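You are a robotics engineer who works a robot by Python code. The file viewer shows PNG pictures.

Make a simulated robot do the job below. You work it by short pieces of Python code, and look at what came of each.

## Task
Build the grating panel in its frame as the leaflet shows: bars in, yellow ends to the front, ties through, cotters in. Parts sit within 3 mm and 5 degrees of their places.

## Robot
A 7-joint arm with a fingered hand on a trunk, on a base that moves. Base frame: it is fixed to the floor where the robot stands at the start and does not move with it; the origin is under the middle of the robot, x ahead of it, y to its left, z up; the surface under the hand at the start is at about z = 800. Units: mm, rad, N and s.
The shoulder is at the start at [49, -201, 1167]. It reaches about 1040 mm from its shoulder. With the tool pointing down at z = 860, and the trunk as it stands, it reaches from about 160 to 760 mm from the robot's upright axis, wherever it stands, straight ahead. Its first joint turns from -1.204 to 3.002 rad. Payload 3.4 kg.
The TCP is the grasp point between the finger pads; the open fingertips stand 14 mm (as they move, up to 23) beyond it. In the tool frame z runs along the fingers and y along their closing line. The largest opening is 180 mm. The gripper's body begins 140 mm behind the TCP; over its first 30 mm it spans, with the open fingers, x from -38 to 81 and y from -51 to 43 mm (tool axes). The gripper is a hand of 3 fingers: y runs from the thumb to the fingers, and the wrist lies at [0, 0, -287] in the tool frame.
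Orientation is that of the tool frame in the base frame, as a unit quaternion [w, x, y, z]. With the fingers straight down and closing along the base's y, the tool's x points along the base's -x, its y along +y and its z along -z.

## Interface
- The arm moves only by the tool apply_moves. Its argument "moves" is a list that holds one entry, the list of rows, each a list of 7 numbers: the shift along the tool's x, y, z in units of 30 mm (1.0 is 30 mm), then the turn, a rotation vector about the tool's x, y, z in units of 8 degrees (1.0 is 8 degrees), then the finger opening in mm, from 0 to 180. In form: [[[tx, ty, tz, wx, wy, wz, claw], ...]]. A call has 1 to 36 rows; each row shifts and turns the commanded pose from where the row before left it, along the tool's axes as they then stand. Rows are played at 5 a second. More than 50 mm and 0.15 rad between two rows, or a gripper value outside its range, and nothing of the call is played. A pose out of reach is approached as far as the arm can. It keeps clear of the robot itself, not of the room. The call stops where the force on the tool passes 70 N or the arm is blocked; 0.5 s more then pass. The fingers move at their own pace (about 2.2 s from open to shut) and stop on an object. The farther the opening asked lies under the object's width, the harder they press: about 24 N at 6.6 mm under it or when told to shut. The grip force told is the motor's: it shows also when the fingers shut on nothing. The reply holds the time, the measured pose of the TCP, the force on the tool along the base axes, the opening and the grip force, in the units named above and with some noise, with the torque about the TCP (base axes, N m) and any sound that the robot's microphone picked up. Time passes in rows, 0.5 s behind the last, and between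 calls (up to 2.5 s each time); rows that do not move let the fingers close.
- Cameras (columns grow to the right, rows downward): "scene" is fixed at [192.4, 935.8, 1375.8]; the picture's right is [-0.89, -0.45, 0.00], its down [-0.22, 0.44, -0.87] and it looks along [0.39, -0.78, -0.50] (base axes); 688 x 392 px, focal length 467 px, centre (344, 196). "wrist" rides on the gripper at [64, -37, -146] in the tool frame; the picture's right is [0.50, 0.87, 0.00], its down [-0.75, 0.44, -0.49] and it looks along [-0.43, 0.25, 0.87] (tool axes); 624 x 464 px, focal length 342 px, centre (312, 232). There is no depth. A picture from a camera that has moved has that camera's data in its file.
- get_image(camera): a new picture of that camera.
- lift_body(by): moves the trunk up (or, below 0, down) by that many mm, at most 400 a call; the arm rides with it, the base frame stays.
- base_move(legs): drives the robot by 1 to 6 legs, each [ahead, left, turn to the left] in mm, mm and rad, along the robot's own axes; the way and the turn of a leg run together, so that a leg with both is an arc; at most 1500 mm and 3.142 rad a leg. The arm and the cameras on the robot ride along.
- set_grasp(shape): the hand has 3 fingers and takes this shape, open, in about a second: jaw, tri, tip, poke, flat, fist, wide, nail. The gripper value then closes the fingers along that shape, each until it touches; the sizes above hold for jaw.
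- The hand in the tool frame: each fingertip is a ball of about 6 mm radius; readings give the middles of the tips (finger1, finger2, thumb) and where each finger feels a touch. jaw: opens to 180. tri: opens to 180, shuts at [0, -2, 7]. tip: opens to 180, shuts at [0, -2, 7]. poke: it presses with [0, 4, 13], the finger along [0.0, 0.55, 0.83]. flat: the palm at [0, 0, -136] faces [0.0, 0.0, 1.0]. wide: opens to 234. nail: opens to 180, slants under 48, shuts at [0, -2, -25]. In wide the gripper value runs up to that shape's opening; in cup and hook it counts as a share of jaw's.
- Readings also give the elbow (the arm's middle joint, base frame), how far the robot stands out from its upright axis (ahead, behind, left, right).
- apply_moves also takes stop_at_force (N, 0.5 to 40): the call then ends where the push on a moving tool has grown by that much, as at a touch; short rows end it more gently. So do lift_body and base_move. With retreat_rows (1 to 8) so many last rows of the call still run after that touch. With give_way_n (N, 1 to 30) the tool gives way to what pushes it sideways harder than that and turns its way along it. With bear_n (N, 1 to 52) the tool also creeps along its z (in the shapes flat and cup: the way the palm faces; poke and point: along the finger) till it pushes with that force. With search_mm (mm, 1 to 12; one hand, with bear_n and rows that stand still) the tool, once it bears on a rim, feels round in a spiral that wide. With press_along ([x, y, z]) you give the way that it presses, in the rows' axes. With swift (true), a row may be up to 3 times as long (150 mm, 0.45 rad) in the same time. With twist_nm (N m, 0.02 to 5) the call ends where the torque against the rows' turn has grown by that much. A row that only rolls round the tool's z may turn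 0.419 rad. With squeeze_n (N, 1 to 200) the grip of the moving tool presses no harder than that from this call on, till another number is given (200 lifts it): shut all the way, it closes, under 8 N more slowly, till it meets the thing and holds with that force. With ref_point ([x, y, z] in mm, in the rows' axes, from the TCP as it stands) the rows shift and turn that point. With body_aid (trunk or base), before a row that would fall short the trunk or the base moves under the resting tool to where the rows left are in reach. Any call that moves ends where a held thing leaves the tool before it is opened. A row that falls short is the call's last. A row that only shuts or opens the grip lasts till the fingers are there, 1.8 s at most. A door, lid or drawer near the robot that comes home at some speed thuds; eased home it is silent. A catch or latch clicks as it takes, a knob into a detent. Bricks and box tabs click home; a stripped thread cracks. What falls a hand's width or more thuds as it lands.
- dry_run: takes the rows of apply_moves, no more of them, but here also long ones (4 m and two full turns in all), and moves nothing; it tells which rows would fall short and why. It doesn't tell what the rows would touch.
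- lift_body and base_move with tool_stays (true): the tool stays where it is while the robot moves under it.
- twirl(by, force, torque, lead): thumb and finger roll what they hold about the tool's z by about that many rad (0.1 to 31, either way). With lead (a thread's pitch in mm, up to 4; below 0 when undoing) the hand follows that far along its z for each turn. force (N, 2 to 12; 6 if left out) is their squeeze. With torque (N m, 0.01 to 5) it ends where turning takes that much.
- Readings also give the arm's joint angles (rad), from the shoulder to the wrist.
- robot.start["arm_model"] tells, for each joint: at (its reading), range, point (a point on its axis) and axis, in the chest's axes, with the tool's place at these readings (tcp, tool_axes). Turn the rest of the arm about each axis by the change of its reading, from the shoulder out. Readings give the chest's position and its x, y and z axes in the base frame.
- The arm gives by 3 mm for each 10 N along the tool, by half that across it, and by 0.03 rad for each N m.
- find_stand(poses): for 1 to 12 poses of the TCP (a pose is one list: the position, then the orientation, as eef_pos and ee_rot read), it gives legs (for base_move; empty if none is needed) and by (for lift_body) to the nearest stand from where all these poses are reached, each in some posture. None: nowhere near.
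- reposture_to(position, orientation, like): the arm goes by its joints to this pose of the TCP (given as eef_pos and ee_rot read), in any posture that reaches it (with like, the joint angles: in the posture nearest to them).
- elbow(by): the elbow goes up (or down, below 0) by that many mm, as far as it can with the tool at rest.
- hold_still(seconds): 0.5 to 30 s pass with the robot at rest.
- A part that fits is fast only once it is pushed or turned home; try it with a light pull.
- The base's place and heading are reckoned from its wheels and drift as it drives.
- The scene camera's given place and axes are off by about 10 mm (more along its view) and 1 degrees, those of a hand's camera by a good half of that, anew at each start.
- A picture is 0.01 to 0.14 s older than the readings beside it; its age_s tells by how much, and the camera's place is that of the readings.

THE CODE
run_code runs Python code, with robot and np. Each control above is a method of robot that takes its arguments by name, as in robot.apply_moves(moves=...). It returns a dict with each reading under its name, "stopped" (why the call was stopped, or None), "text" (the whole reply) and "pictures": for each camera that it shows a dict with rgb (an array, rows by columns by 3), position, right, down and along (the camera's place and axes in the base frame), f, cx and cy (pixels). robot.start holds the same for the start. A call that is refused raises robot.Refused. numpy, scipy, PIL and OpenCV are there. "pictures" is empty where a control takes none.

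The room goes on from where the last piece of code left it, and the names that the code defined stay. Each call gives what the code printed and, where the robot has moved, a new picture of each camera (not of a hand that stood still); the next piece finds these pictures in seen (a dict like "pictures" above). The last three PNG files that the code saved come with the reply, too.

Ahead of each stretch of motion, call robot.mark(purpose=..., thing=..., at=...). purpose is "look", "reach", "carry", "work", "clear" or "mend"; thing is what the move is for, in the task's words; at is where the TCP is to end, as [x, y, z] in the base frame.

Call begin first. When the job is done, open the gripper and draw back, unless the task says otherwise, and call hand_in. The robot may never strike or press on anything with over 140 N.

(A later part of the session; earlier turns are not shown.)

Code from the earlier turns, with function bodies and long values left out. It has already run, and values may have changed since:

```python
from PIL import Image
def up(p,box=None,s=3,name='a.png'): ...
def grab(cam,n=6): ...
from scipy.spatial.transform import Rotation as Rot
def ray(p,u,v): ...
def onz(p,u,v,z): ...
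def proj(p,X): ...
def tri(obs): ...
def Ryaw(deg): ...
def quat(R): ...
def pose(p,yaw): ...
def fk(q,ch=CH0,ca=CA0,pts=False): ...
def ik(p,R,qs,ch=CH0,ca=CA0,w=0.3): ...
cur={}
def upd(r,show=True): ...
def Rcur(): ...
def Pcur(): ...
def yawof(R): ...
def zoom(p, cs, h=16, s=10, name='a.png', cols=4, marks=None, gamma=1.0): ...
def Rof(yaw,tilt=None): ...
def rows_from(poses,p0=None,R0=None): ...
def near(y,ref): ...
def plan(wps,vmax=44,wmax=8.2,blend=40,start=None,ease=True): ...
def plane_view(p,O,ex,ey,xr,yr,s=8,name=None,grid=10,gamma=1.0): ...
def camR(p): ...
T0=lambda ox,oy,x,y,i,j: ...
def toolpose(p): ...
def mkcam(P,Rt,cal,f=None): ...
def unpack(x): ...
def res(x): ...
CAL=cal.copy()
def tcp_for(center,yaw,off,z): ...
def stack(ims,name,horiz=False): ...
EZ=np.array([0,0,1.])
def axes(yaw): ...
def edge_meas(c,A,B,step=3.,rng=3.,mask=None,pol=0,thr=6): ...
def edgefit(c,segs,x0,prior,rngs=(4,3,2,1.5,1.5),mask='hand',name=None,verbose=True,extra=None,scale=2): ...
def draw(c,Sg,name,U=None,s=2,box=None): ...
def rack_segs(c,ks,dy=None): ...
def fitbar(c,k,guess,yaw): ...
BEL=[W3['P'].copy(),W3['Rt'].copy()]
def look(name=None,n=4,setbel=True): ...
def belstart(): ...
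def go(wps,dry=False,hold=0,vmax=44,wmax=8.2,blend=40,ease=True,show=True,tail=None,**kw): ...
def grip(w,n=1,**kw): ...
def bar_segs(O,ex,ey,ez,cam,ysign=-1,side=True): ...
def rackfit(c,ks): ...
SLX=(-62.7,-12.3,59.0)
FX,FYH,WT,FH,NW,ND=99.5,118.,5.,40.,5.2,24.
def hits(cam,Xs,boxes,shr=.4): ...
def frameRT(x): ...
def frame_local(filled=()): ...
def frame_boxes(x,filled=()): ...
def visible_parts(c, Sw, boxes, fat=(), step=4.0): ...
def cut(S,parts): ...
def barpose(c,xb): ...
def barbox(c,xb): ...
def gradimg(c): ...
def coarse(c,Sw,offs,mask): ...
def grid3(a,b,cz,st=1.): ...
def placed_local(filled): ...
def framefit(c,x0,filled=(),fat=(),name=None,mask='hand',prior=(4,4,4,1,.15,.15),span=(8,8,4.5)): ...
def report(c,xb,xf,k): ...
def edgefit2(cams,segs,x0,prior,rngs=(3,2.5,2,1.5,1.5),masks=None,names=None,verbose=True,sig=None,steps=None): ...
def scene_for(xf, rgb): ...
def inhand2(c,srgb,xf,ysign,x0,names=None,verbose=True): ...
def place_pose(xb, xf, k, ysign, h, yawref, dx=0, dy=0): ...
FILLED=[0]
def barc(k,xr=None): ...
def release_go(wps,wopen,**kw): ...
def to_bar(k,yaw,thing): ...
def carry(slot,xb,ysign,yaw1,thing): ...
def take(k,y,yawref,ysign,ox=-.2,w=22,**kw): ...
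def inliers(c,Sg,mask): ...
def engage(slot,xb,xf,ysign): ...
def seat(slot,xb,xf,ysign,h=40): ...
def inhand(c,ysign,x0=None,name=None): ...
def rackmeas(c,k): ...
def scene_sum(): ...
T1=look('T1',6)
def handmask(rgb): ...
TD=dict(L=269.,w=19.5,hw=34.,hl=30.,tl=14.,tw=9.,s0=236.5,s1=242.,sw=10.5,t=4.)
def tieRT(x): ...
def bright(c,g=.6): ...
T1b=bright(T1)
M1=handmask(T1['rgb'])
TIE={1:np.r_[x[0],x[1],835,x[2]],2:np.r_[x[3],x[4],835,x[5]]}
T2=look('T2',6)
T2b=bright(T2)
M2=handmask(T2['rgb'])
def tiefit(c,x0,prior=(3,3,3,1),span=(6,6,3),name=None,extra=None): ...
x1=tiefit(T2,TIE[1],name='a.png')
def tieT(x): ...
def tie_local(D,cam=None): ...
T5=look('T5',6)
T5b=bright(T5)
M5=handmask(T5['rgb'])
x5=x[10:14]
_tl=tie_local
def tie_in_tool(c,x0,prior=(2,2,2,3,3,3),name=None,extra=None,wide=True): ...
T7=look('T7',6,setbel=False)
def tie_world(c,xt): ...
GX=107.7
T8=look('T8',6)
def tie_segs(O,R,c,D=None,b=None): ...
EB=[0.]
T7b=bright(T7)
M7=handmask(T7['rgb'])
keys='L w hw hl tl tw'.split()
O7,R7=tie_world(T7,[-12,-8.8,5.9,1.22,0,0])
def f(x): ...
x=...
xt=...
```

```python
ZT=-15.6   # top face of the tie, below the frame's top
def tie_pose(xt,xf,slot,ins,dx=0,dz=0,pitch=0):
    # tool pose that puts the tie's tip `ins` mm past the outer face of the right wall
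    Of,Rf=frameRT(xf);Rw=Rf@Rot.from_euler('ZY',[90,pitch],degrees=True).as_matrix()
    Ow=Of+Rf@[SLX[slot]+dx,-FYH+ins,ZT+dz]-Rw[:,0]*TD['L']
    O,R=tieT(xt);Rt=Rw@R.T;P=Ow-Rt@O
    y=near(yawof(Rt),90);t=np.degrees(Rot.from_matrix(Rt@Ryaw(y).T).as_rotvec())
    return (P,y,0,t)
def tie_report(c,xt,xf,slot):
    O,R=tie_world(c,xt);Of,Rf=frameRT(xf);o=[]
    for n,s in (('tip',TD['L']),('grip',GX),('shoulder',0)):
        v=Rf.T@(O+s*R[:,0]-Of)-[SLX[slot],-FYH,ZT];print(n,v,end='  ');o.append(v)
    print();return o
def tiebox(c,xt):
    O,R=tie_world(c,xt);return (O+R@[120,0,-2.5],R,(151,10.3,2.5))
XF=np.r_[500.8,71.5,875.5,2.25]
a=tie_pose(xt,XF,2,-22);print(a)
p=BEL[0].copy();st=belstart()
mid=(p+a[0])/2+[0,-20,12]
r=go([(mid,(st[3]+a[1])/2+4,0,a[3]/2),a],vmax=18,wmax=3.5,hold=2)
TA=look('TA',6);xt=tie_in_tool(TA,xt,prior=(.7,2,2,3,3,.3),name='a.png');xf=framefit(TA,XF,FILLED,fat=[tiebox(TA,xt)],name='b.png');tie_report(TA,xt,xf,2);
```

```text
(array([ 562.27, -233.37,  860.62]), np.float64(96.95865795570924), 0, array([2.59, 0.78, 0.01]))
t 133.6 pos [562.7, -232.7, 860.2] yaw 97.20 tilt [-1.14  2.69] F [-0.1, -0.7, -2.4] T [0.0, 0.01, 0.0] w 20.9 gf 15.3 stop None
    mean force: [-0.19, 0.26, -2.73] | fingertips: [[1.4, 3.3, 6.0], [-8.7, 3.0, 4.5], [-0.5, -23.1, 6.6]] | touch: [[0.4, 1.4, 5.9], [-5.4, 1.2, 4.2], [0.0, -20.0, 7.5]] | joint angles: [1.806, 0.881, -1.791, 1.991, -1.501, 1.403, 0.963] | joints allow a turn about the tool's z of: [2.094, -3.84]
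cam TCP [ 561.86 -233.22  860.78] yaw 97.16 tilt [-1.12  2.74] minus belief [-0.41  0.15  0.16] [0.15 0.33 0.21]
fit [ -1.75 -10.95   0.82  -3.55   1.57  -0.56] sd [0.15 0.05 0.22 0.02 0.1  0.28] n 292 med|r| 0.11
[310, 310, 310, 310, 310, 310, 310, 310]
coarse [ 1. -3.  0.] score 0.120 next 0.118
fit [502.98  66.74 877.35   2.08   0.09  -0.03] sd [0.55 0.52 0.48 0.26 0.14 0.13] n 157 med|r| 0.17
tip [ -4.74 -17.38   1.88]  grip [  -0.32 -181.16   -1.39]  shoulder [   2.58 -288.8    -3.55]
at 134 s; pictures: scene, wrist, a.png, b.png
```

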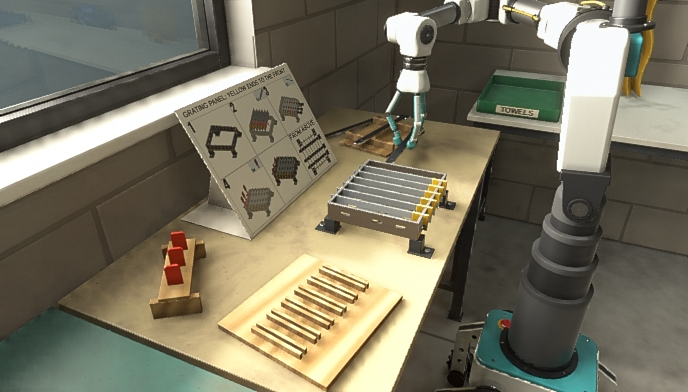

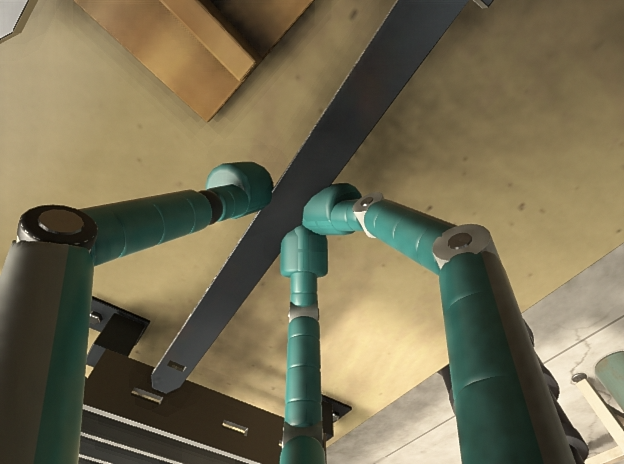

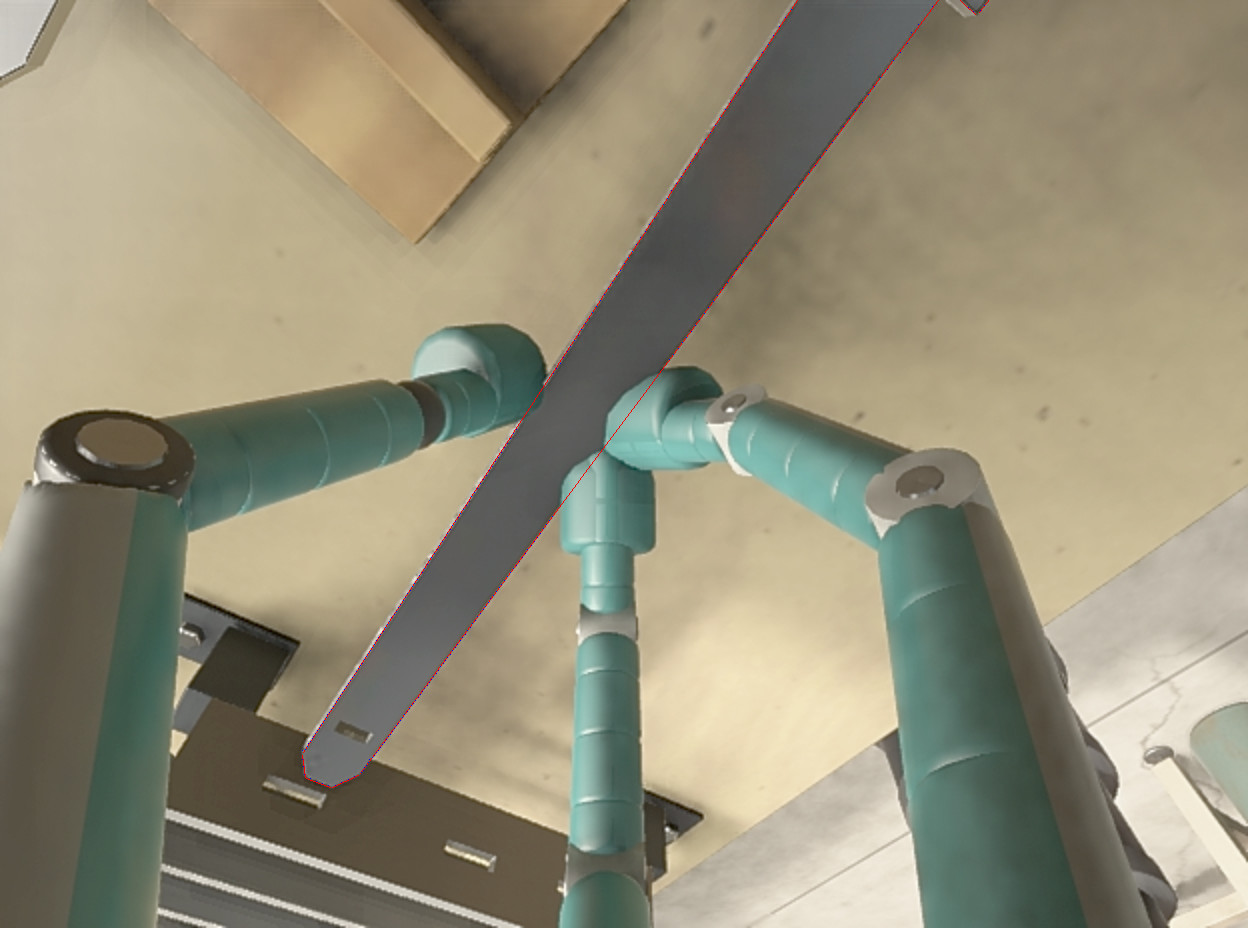

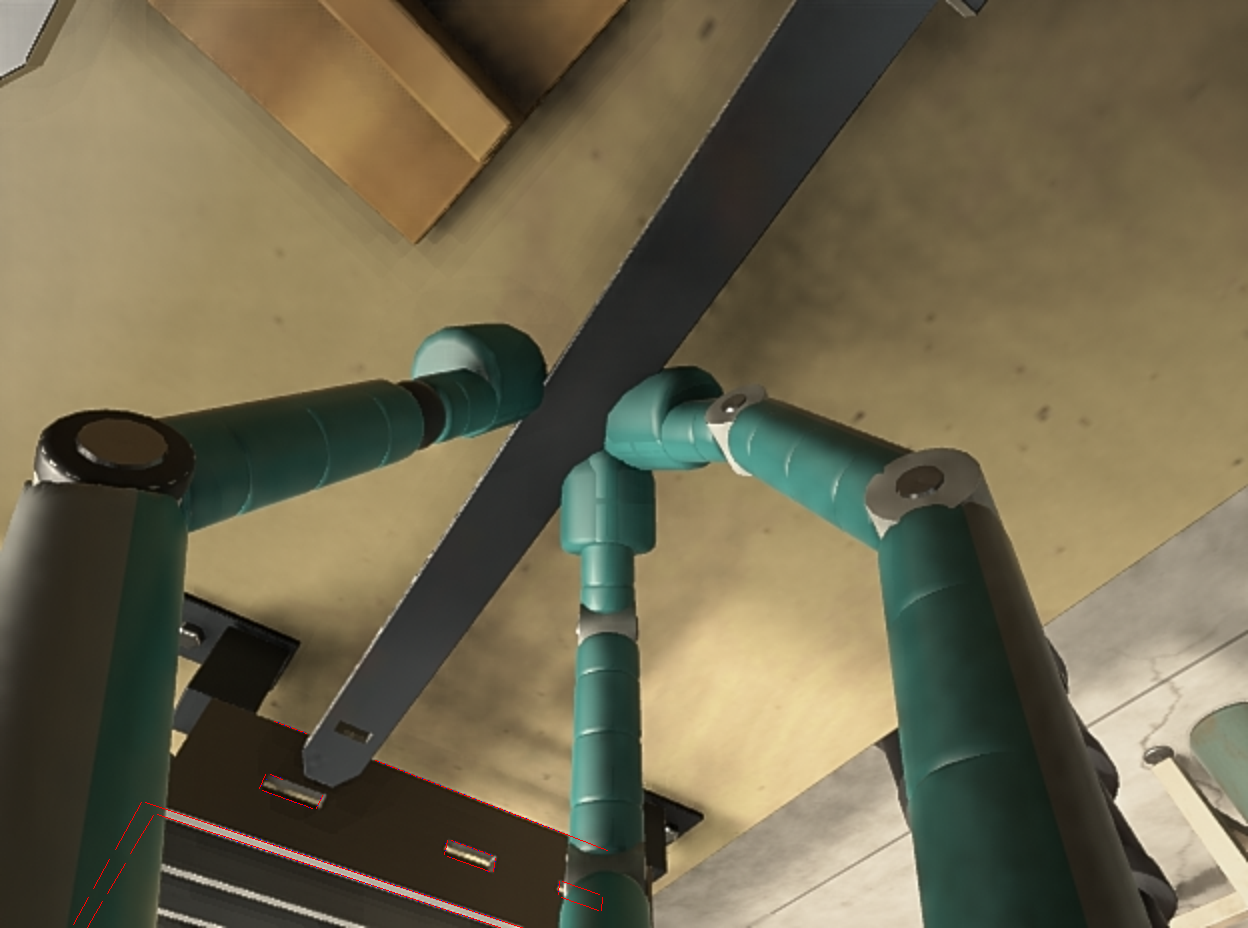

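```python
def framefit2(c,x0,fat=(),name=None,z=876.,pz=.35,span=(5,5),extra=None,g=.6):
    cb=bright(c,g);m=handmask(c['rgb'])
    if extra is not None: m=m|extra
    x0=np.r_[x0[0],x0[1],z,x0[3],0,0];Sl0=np.r_[frame_local(FILLED),placed_local(FILLED)];O,R=frameRT(x0)
    Sl=cut(Sl0,visible_parts(c,O+Sl0@R.T,frame_boxes(x0,FILLED),fat))
    o,s1,s2=coarse(cb,O+Sl@R.T,grid3(span[0],span[1],0,.7),m);x0[:3]+=o;O,R=frameRT(x0)
    Sl=cut(Sl0,visible_parts(c,O+Sl0@R.T,frame_boxes(x0,FILLED),fat))
    def f(x):
        O,R=frameRT(x);return O+Sl@R.T
    return edgefit(cb,f,x0,(4,4,pz,.25,.1,.1),rngs=(2.5,2,1.5,1.5),name=name,mask=m)
xf=framefit2(TA,[502,69,876,2.25],fat=[tiebox(TA,xt)]);tie_report(TA,xt,xf,2)
a=tie_pose(xt,xf,2,-4.5);print(a,BEL[0])
r=go([a],vmax=6,wmax=1,hold=2)
TB=look('TB',8);xt=tie_in_tool(TB,xt,prior=(.7,2,2,3,3,.3),wide=False,name='a.png');xf=framefit2(TB,xf,fat=[tiebox(TB,xt)],span=(3,3));tie_report(TB,xt,xf,2)
def wallview(c,xt,xf,slot,name):
    Of,Rf=frameRT(xf);O=Of+Rf@[SLX[slot],-FYH,0]
    a=plane_view(c,O,-Rf[:,0],EZ*-1,(-25,25),(-5,42),14,grid=5,gamma=.55)
    u=proj(c,O-18*EZ);zoom(c,[u],h=28,s=12,name='t.png',gamma=.55)
    stack([a,Image.open('t.png')],name,True)
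wallview(TB,xt,xf,2,'b.png')
```

```text
fit [502.19  68.33 876.04   2.17  -0.12   0.03] sd [0.37 0.34 0.2  0.16 0.07 0.08] n 204 med|r| 0.15
tip [ -4.21 -19.03   2.76]  grip [  -0.04 -182.81   -1.1 ]  shoulder [   2.71 -290.45   -3.64]  
(array([ 561.26, -218.5 ,  861.85]), np.float64(95.70676943705784), 0, array([1.43, 0.66, 0.01])) [ 561.86 -233.22  860.78]
t 135.0 pos [560.5, -218.1, 861.3] yaw 95.75 tilt [-0.23  1.29] F [-0.3, 0.4, -3.3] T [0.03, -0.01, 0.03] w 20.9 gf 15.5 stop None
    mean force: [0.56, 0.34, -2.41] | fingertips: [[1.4, 3.3, 6.0], [-8.7, 3.0, 4.5], [-0.5, -23.1, 6.6]] | touch: [[0.3, 0.8, 5.8], [-6.5, 1.1, 5.0], [-0.4, -19.2, 7.1]] | joint angles: [1.813, 0.827, -1.789, 1.995, -1.517, 1.414, 1.049] | joints allow a turn about the tool's z of: [1.92, -4.014]
cam TCP [ 561.67 -219.08  862.1 ] yaw 95.77 tilt [-0.3   1.36] minus belief [ 0.41 -0.58  0.25] [-0.06 -0.36  0.06]
fit [ -1.83 -10.96   0.78  -3.76   1.52  -0.51] sd [0.14 0.05 0.22 0.03 0.11 0.28] n 293 med|r| 0.12
[296, 296, 296, 296, 296]
fit [502.92  67.73 875.86   2.26  -0.15  -0.  ] sd [0.42 0.34 0.2  0.16 0.07 0.08] n 211 med|r| 0.16
tip [-0.09 -4.47  0.32]  grip [  -0.78 -168.35    0.31]  shoulder [  -1.23 -276.05    0.3 ]
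at 135 s; pictures: scene, wrist, a.png, t.png, b.png
```

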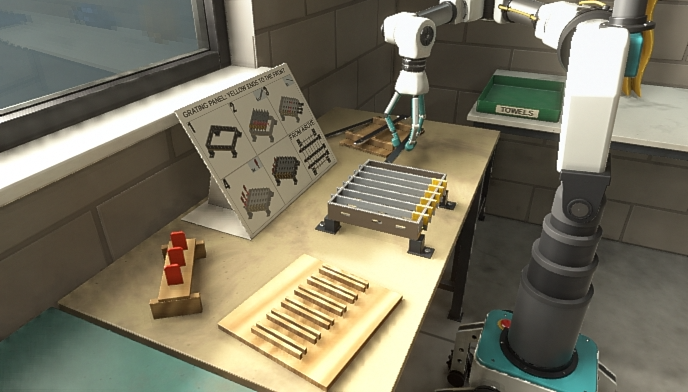

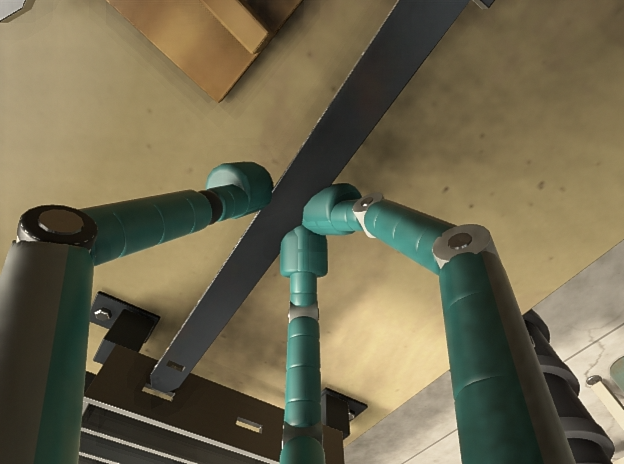

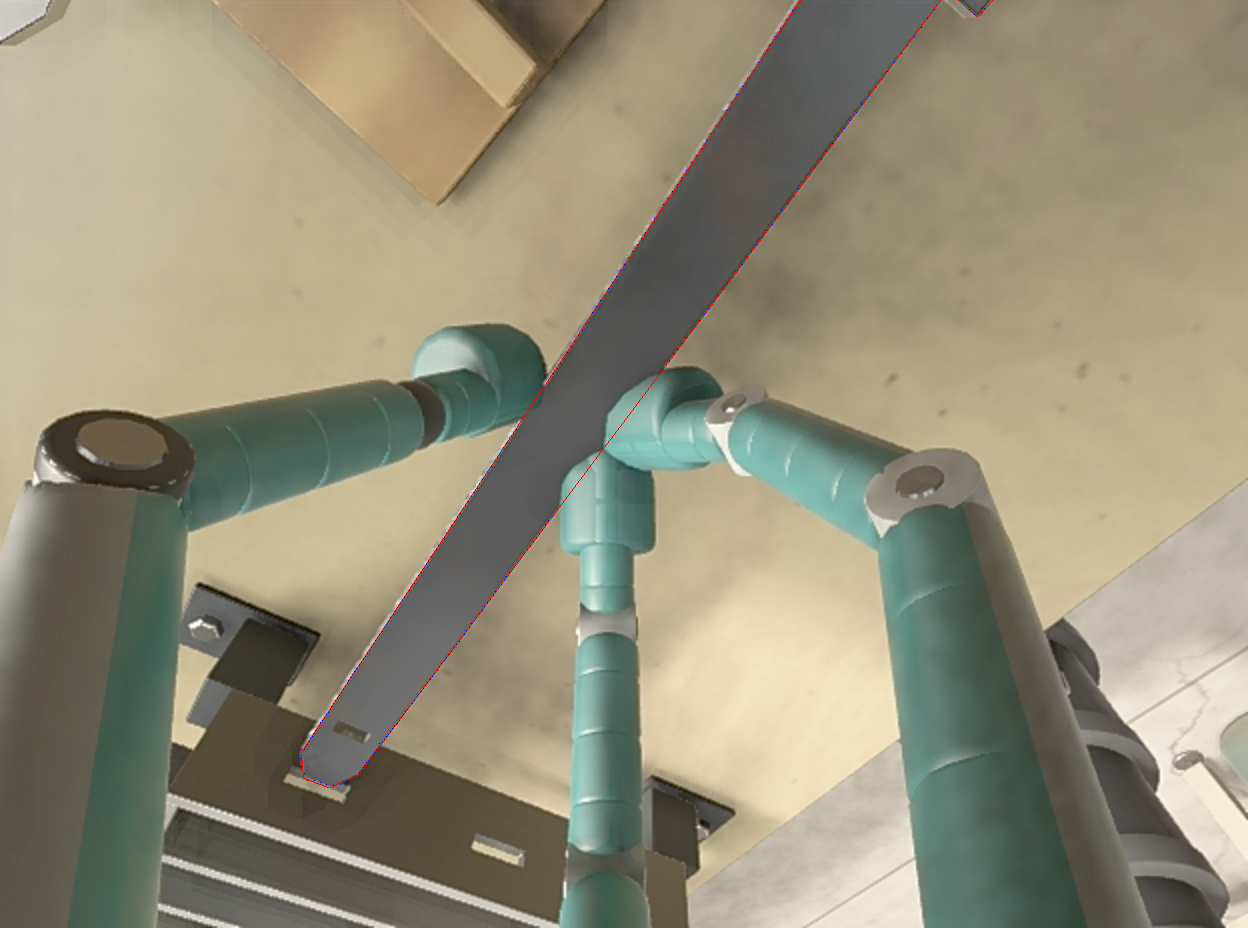

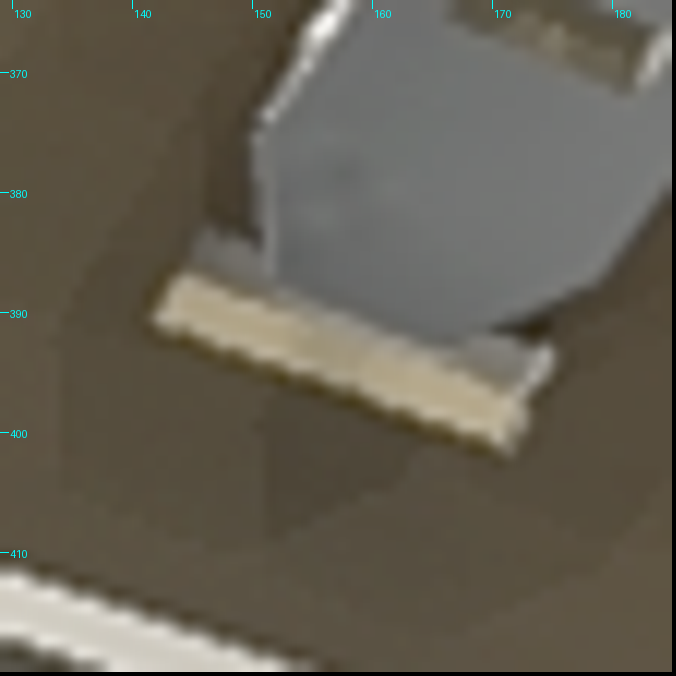

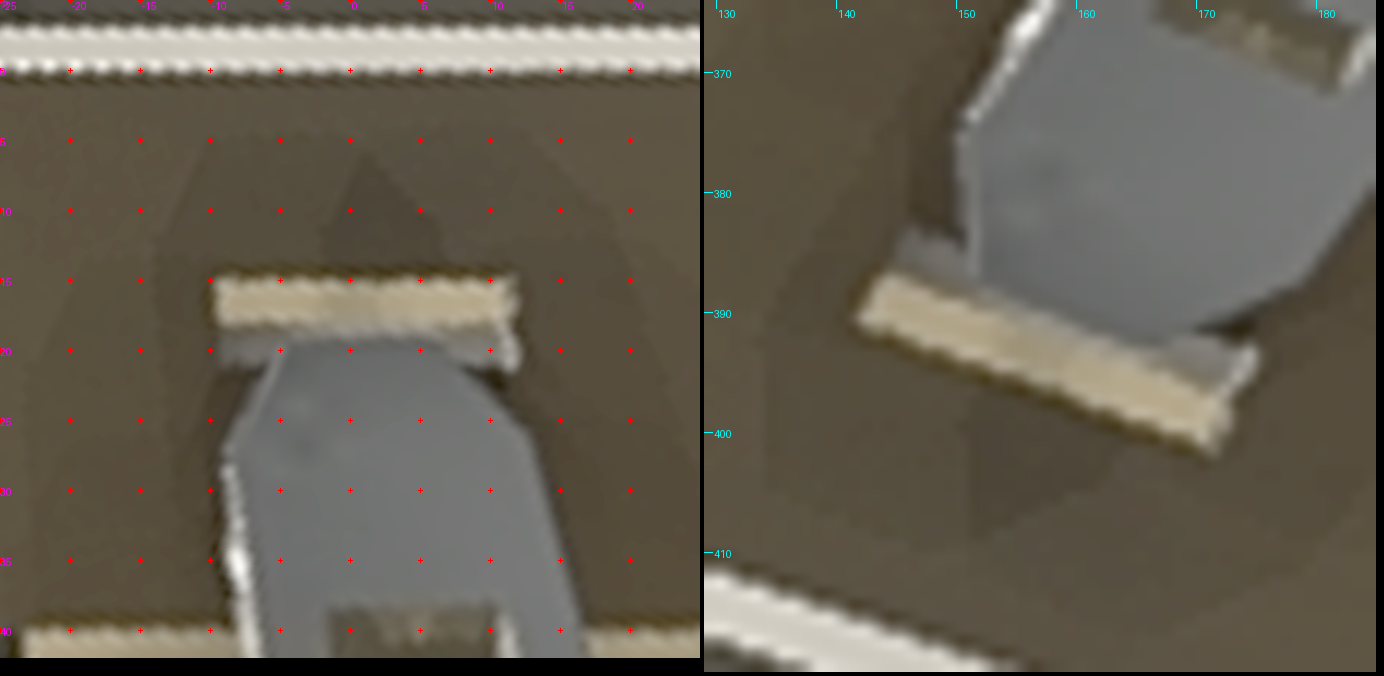

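```python
robot.mark(purpose='work',thing='first tie',at=[556,-90,862])
a=tie_pose(xt,xf,2,-2,dx=-1.0);b=tie_pose(xt,xf,2,25,dx=-1.0)
r=go([a,b],vmax=4,wmax=1,blend=1,stop_at_force=3)
TC=look('TC',8)
def tie_vis(c,xt,xf,prior=(.7,2,1,3,3,.3),name=None):
    # fit only the parts of the tie that the frame and bars do not hide
    ct=mkcam(np.zeros(3),np.eye(3),CAL);ct['rgb']=bright(c)['rgb'];m=handmask(c['rgb'])
    parts=visible_parts(c,tie_segs(*tie_world(c,xt),c),[],frame_boxes(xf,FILLED))
    return edgefit(ct,lambda x:cut(tie_segs(*tieT(x),ct),parts),xt,prior,rngs=(6,4,2.5,1.5,1.5),mask=m,name=name)
xf=framefit2(TC,xf,fat=[tiebox(TC,xt)],span=(3,3));xt2=tie_vis(TC,xt,xf,name='a.png');tie_report(TC,xt2,xf,2);wallview(TC,xt,xf,2,'b.png')
```

```text
t 136.5 pos [559.5, -210.8, 860.2] yaw 95.75 tilt [-0.23  1.29] F [0.5, -2.4, -3.0] T [-0.03, 0.03, -0.03] w 20.7 gf 15.5 stop stopped in row 5: the force on the tool changed by as much as was asked; the commanded pose now lies on the row's line, as far along as the tool got
    fingertips: [[1.4, 3.3, 6.0], [-8.7, 3.0, 4.5], [-0.5, -23.1, 6.6]] | touch: [[-0.5, 1.4, 6.1], [-6.5, 0.4, 5.6], [0.4, -19.4, 7.0]] | joint angles: [1.808, 0.81, -1.784, 1.995, -1.518, 1.414, 1.068] | joints allow a turn about the tool's z of: [1.92, -4.014] | stopped in row 5: the force on the tool changed by as much as was asked; the commanded pose now lies on the row's line, as far along as the tool got
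cam TCP [ 560.23 -212.34  860.93] yaw 95.66 tilt [-0.37  1.34] minus belief [ 0.73 -1.54  0.73] [ 0.06  0.14 -0.09]
fit [502.68  67.54 875.49   2.16  -0.16   0.08] sd [0.4  0.32 0.19 0.15 0.06 0.08] n 230 med|r| 0.18
fit [ -1.57 -10.97   1.    -4.08   3.34  -0.5 ] sd [0.14 0.05 0.21 0.03 0.11 0.28] n 284 med|r| 0.11
tip [ 0.44  2.23 -5.84]  grip [  -1.19 -161.56   -0.61]  shoulder [  -2.26 -269.2     2.82]
at 137 s; pictures: scene, wrist, a.png, t.png, b.png
```

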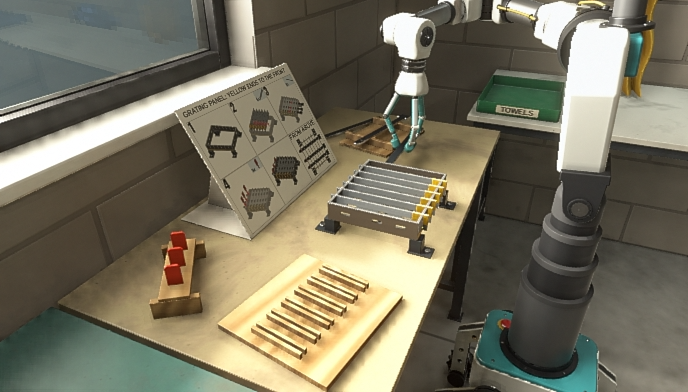

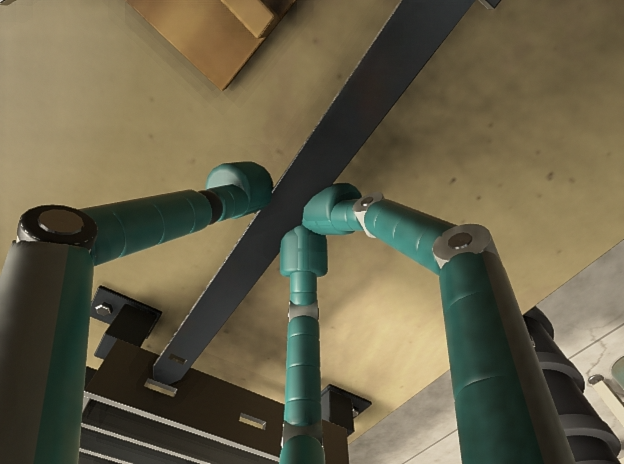

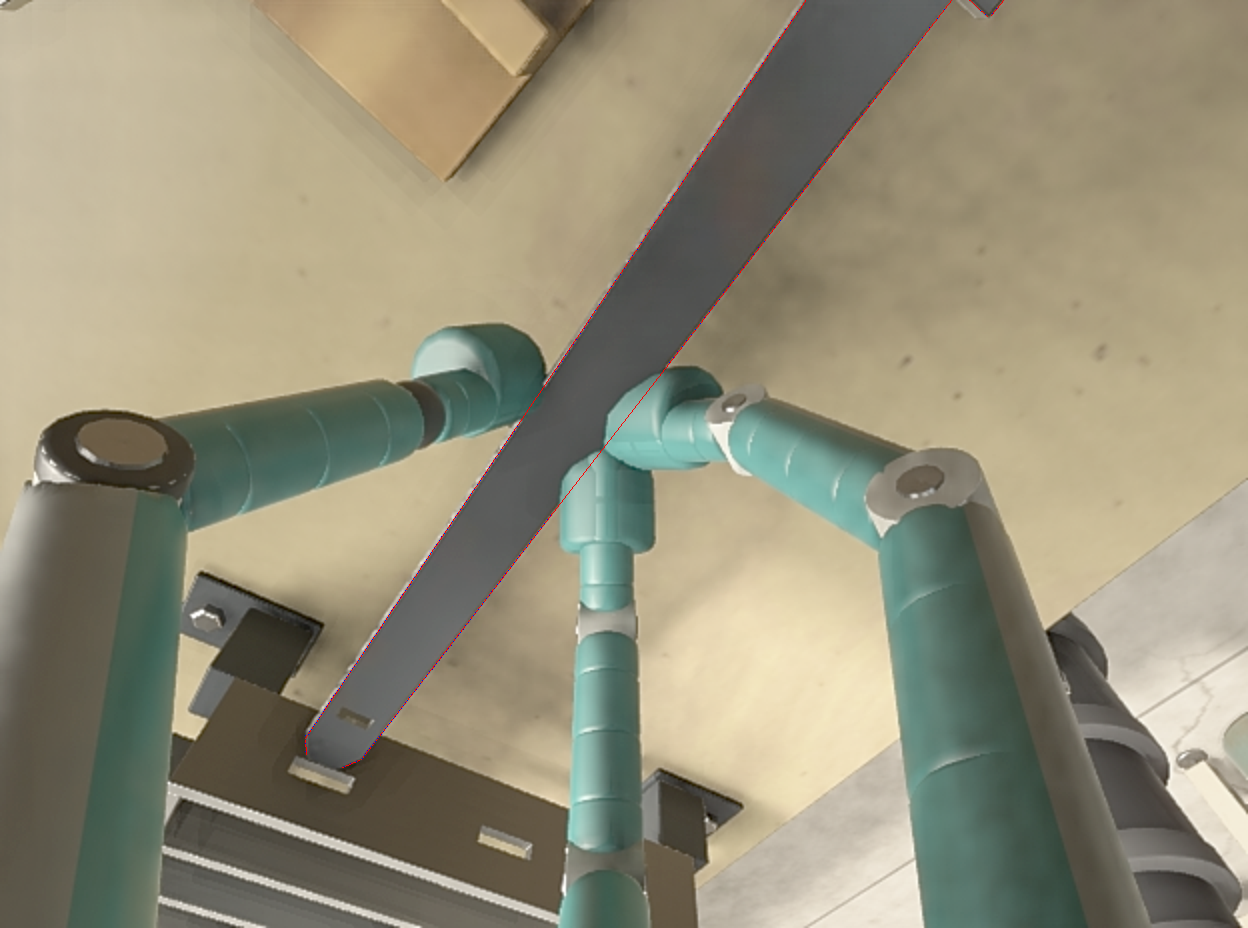

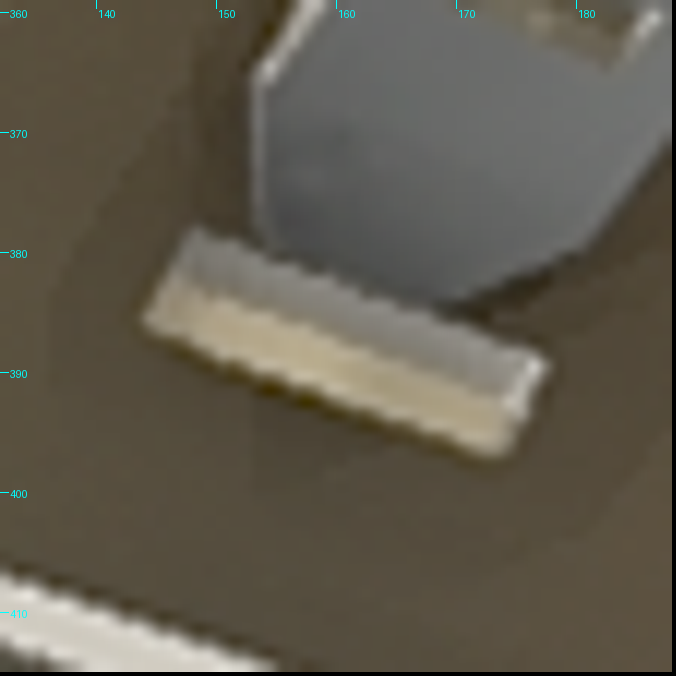

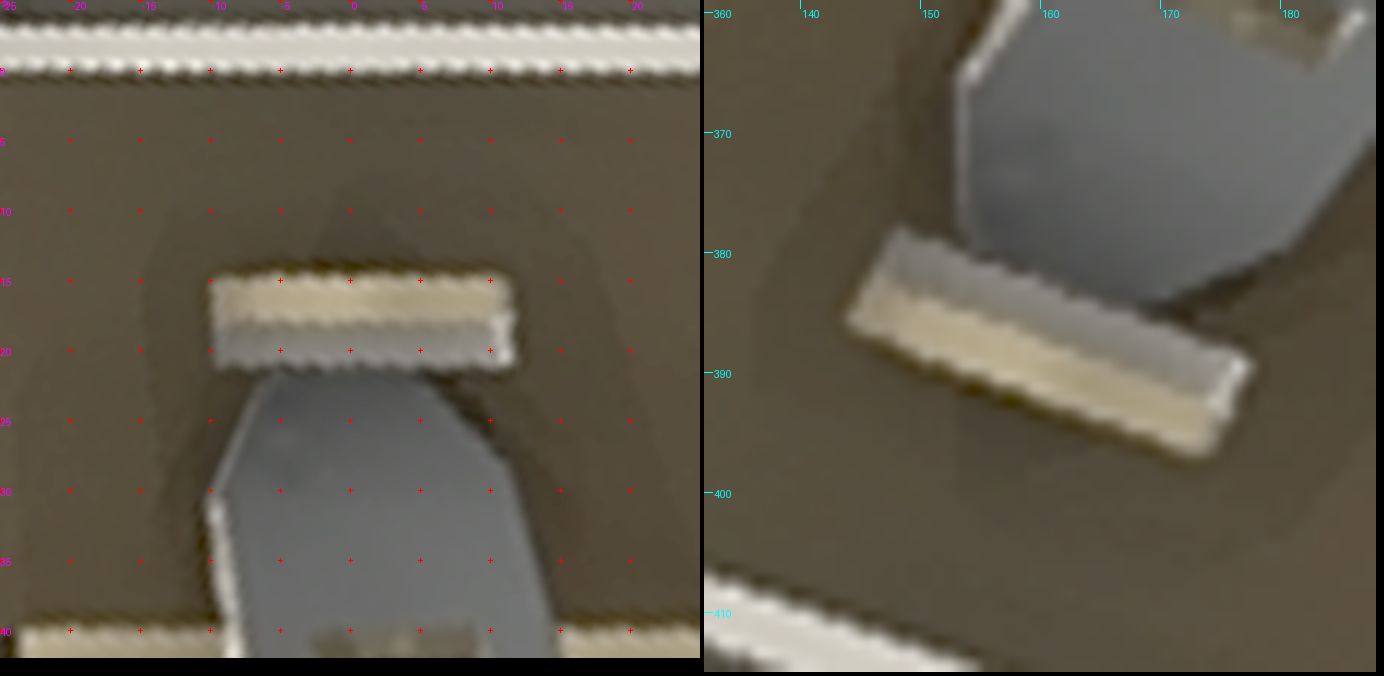

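```python
robot.mark(purpose='mend',thing='first tie',at=[559,-214,862])
xt=xt2;st=belstart();fy=frameRT(xf)[1][:,1]
a=tie_pose(xt,xf,2,-0.3,dx=-.4);print(a,BEL[0])
r=go([(BEL[0]-2.5*fy,st[3],0,st[5:]),a],vmax=2,wmax=.7,blend=.3,hold=2)
def tielook(name,slot,xt,xf):
    c=look(name,8);xf=framefit2(c,xf,fat=[tiebox(c,xt)],span=(3,3));xt=tie_vis(c,xt,xf,name='a.png');o=tie_report(c,xt,xf,slot)
    Of,Rf=frameRT(xf);O=Of+Rf@[SLX[slot],-FYH,0]
    plane_view(c,O,-Rf[:,0],-EZ,(-25,25),(-5,42),14,'b.png',grid=5,gamma=.55)
    return c,xt,xf,o
c,xt,xf,o=tielook('TD',2,xt,xf)
```

```text
(array([ 561.15, -215.07,  861.52]), np.float64(96.2177267346812), 0, array([3.16, 0.71, 0.01])) [ 560.23 -212.34  860.93]
t 138.9 pos [561.8, -214.3, 860.2] yaw 96.56 tilt [-0.91  3.11] F [0.3, 0.2, -2.6] T [0.01, -0.02, -0.01] w 19.9 gf 15.2 stop None
    mean force: [-0.03, 0.13, -2.04] | fingertips: [[1.4, 3.3, 6.0], [-9.2, 3.4, 5.4], [-0.5, -23.1, 6.6]] | touch: [[-0.2, 0.6, 6.0], [-6.7, -0.3, 6.1], [-0.7, -19.6, 7.5]] | joint angles: [1.796, 0.84, -1.775, 1.991, -1.504, 1.396, 1.016] | joints allow a turn about the tool's z of: [1.92, -4.014]
cam TCP [ 559.86 -215.03  862.32] yaw 96.58 tilt [-0.92  3.07] minus belief [-1.28  0.04  0.8 ] [-0.08  0.19  0.37]
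fit [501.43  67.9  876.56   2.23  -0.17  -0.03] sd [0.42 0.33 0.16 0.16 0.06 0.08] n 269 med|r| 0.22
fit [ -1.99 -10.9    1.3   -4.58   3.42  -0.46] sd [0.12 0.05 0.21 0.03 0.11 0.28] n 291 med|r| 0.12
tip [-0.39 -0.18 -1.23]  grip [  -0.93 -164.06   -0.8 ]  shoulder [  -1.29 -271.76   -0.51]
at 139 s; pictures: scene, wrist, a.png, b.png
```

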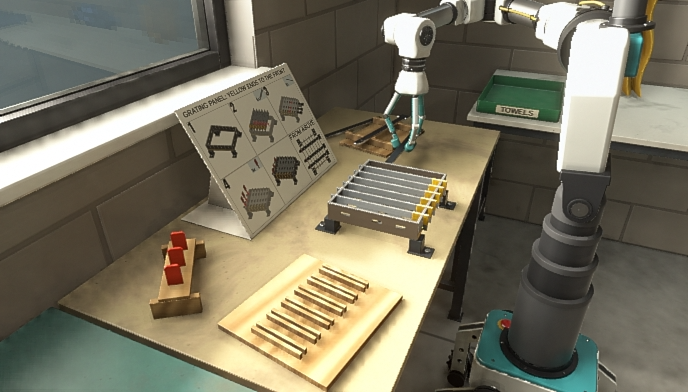

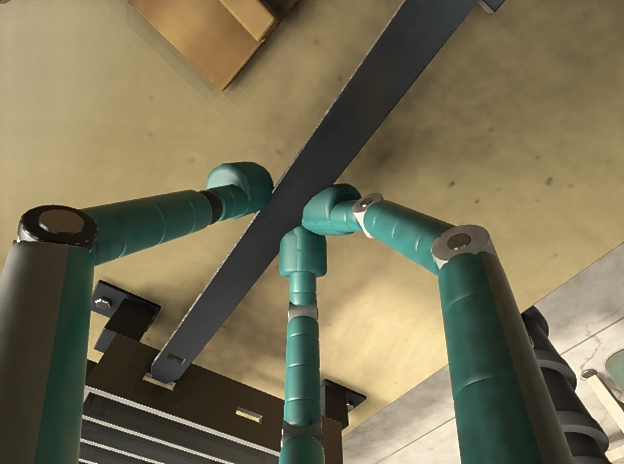

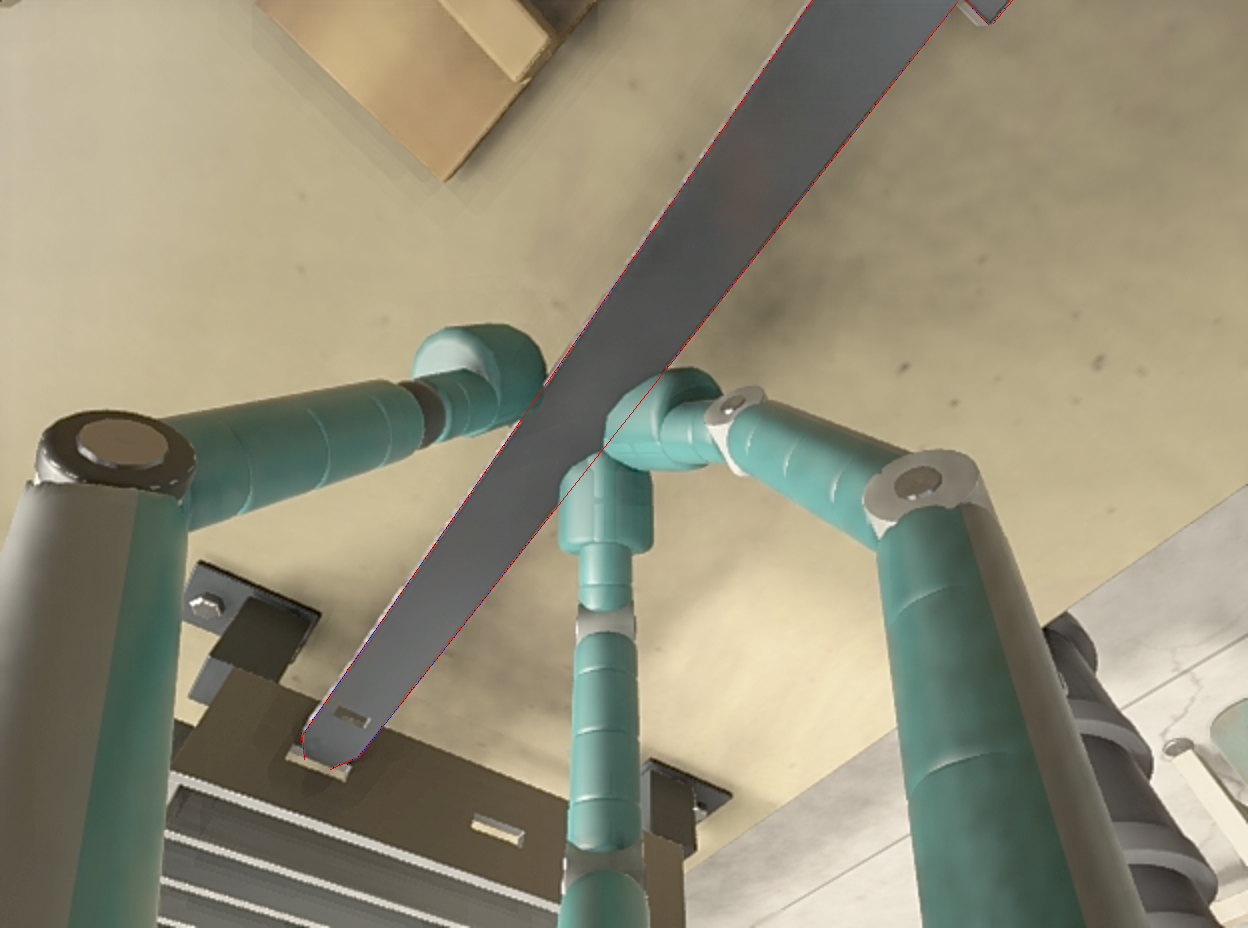

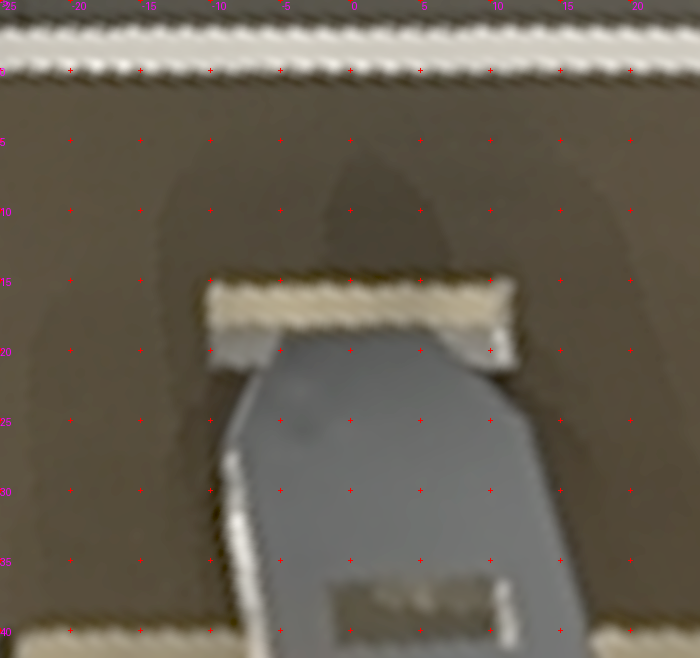

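```python
robot.mark(purpose='work',thing='first tie',at=[556,-90,862])
a=tie_pose(xt,xf,2,0,dx=-.4,dz=.1);b=tie_pose(xt,xf,2,14,dx=-.4,dz=.1)
r=go([a,b],vmax=1.8,wmax=1,blend=.2,stop_at_force=2.5,ease=False)
c,xt,xf,o=tielook('TE',2,xt,xf)
```

```text
t 141.3 pos [559.8, -200.0, 863.2] yaw 96.57 tilt [-0.52  3.38] F [0.0, -0.6, -2.5] T [0.0, 0.02, 0.01] w 20.6 gf 15.3 stop None
    fingertips: [[1.4, 3.3, 6.0], [-7.9, 3.0, 5.4], [-0.5, -23.1, 6.6]] | touch: [[-0.1, 1.1, 6.0], [-7.0, 0.0, 6.7], [0.5, -20.7, 6.1]] | joint angles: [1.794, 0.808, -1.766, 1.99, -1.506, 1.393, 1.047] | joints allow a turn about the tool's z of: [1.92, -4.014]
cam TCP [ 560.48 -199.64  863.13] yaw 96.50 tilt [-0.63  3.44] minus belief [0.63 1.24 0.03] [ 0.2   0.09 -0.29]
fit [502.66  69.3  876.32   2.14  -0.08   0.02] sd [0.42 0.31 0.13 0.15 0.05 0.08] n 344 med|r| 0.25
fit [ -1.9  -10.84   1.35  -4.42   3.57  -0.48] sd [0.12 0.06 0.25 0.04 0.16 0.3 ] n 279 med|r| 0.10
tip [-0.5  13.78  0.7 ]  grip [  -0.62 -150.1     0.77]  shoulder [  -0.7  -257.8     0.82]
at 141 s; pictures: scene, wrist, a.png, b.png
```

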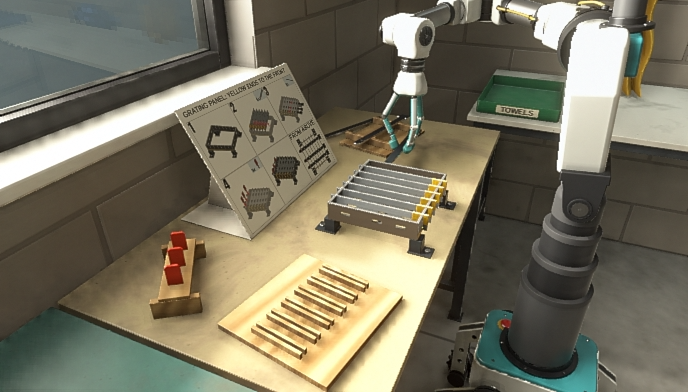

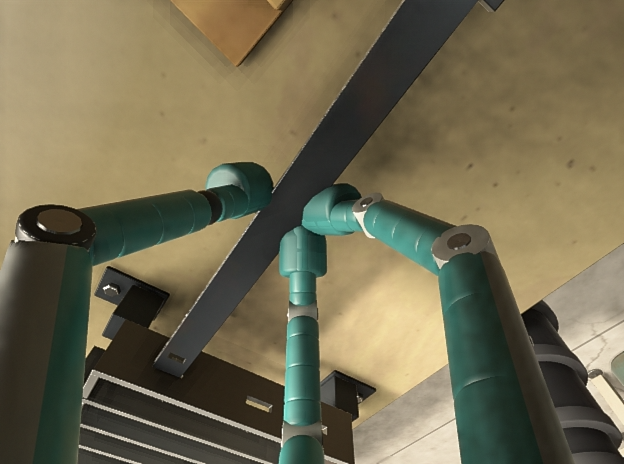

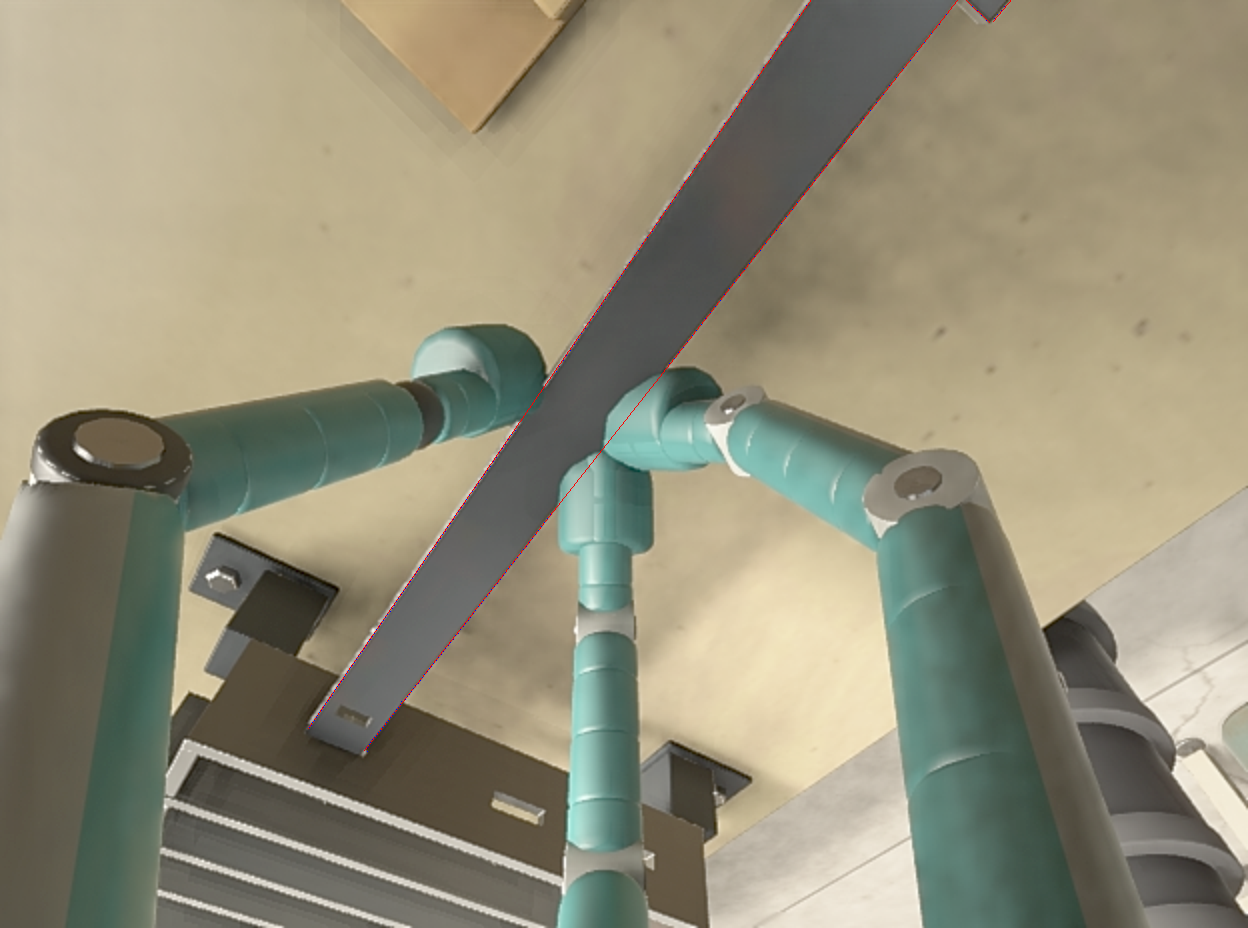

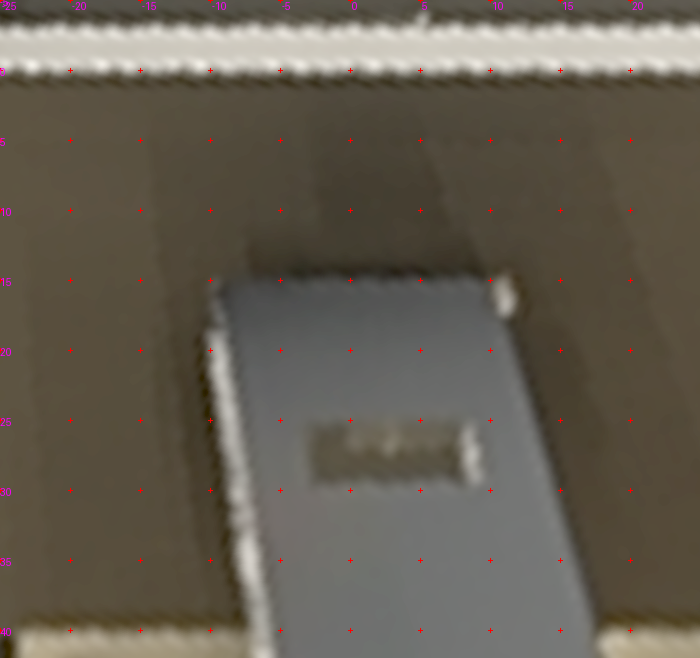

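```python
a=tie_pose(xt,xf,2,22,dx=-.5,dz=.3);b=tie_pose(xt,xf,2,126,dx=-.5,dz=.3)
r=go([a,b],vmax=4.5,wmax=1,blend=2,stop_at_force=4)
c,xt,xf,o=tielook('TF',2,xt,xf)
```

```text
t 147.0 pos [555.7, -88.4, 859.7] yaw 96.41 tilt [-0.51  3.38] F [0.2, -1.0, -2.2] T [-0.01, -0.01, -0.01] w 21.4 gf 14.9 stop None
    fingertips: [[2.0, 2.8, 7.3], [-7.9, 3.0, 5.4], [-0.5, -22.6, 6.6]] | touch: [[-0.9, 1.1, 6.2], [-7.6, 0.3, 5.0], [0.0, -20.1, 5.5]] | joint angles: [1.782, 0.51, -1.742, 1.892, -1.497, 1.379, 1.248] | joints allow a turn about the tool's z of: [1.745, -4.189]
cam TCP [555.7  -89.33 861.77] yaw 96.46 tilt [-0.56  3.35] minus belief [-0.7  -1.83 -0.73] [-0.11 -0.07 -0.09]
fit [502.91  67.84 876.62   2.17   0.04   0.01] sd [0.07 0.08 0.04 0.05 0.02 0.04] n 1049 med|r| 0.25
fit [ -1.85 -10.52   3.03  -4.56   4.39  -0.59] sd [0.12 0.08 0.41 0.07 0.32 0.3 ] n 180 med|r| 0.11
tip [ -1.17 125.59  -5.13]  grip [ -1.87 -38.26  -2.08]  shoulder [  -2.34 -145.94   -0.07]
at 147 s; pictures: scene, wrist, a.png, b.png
```

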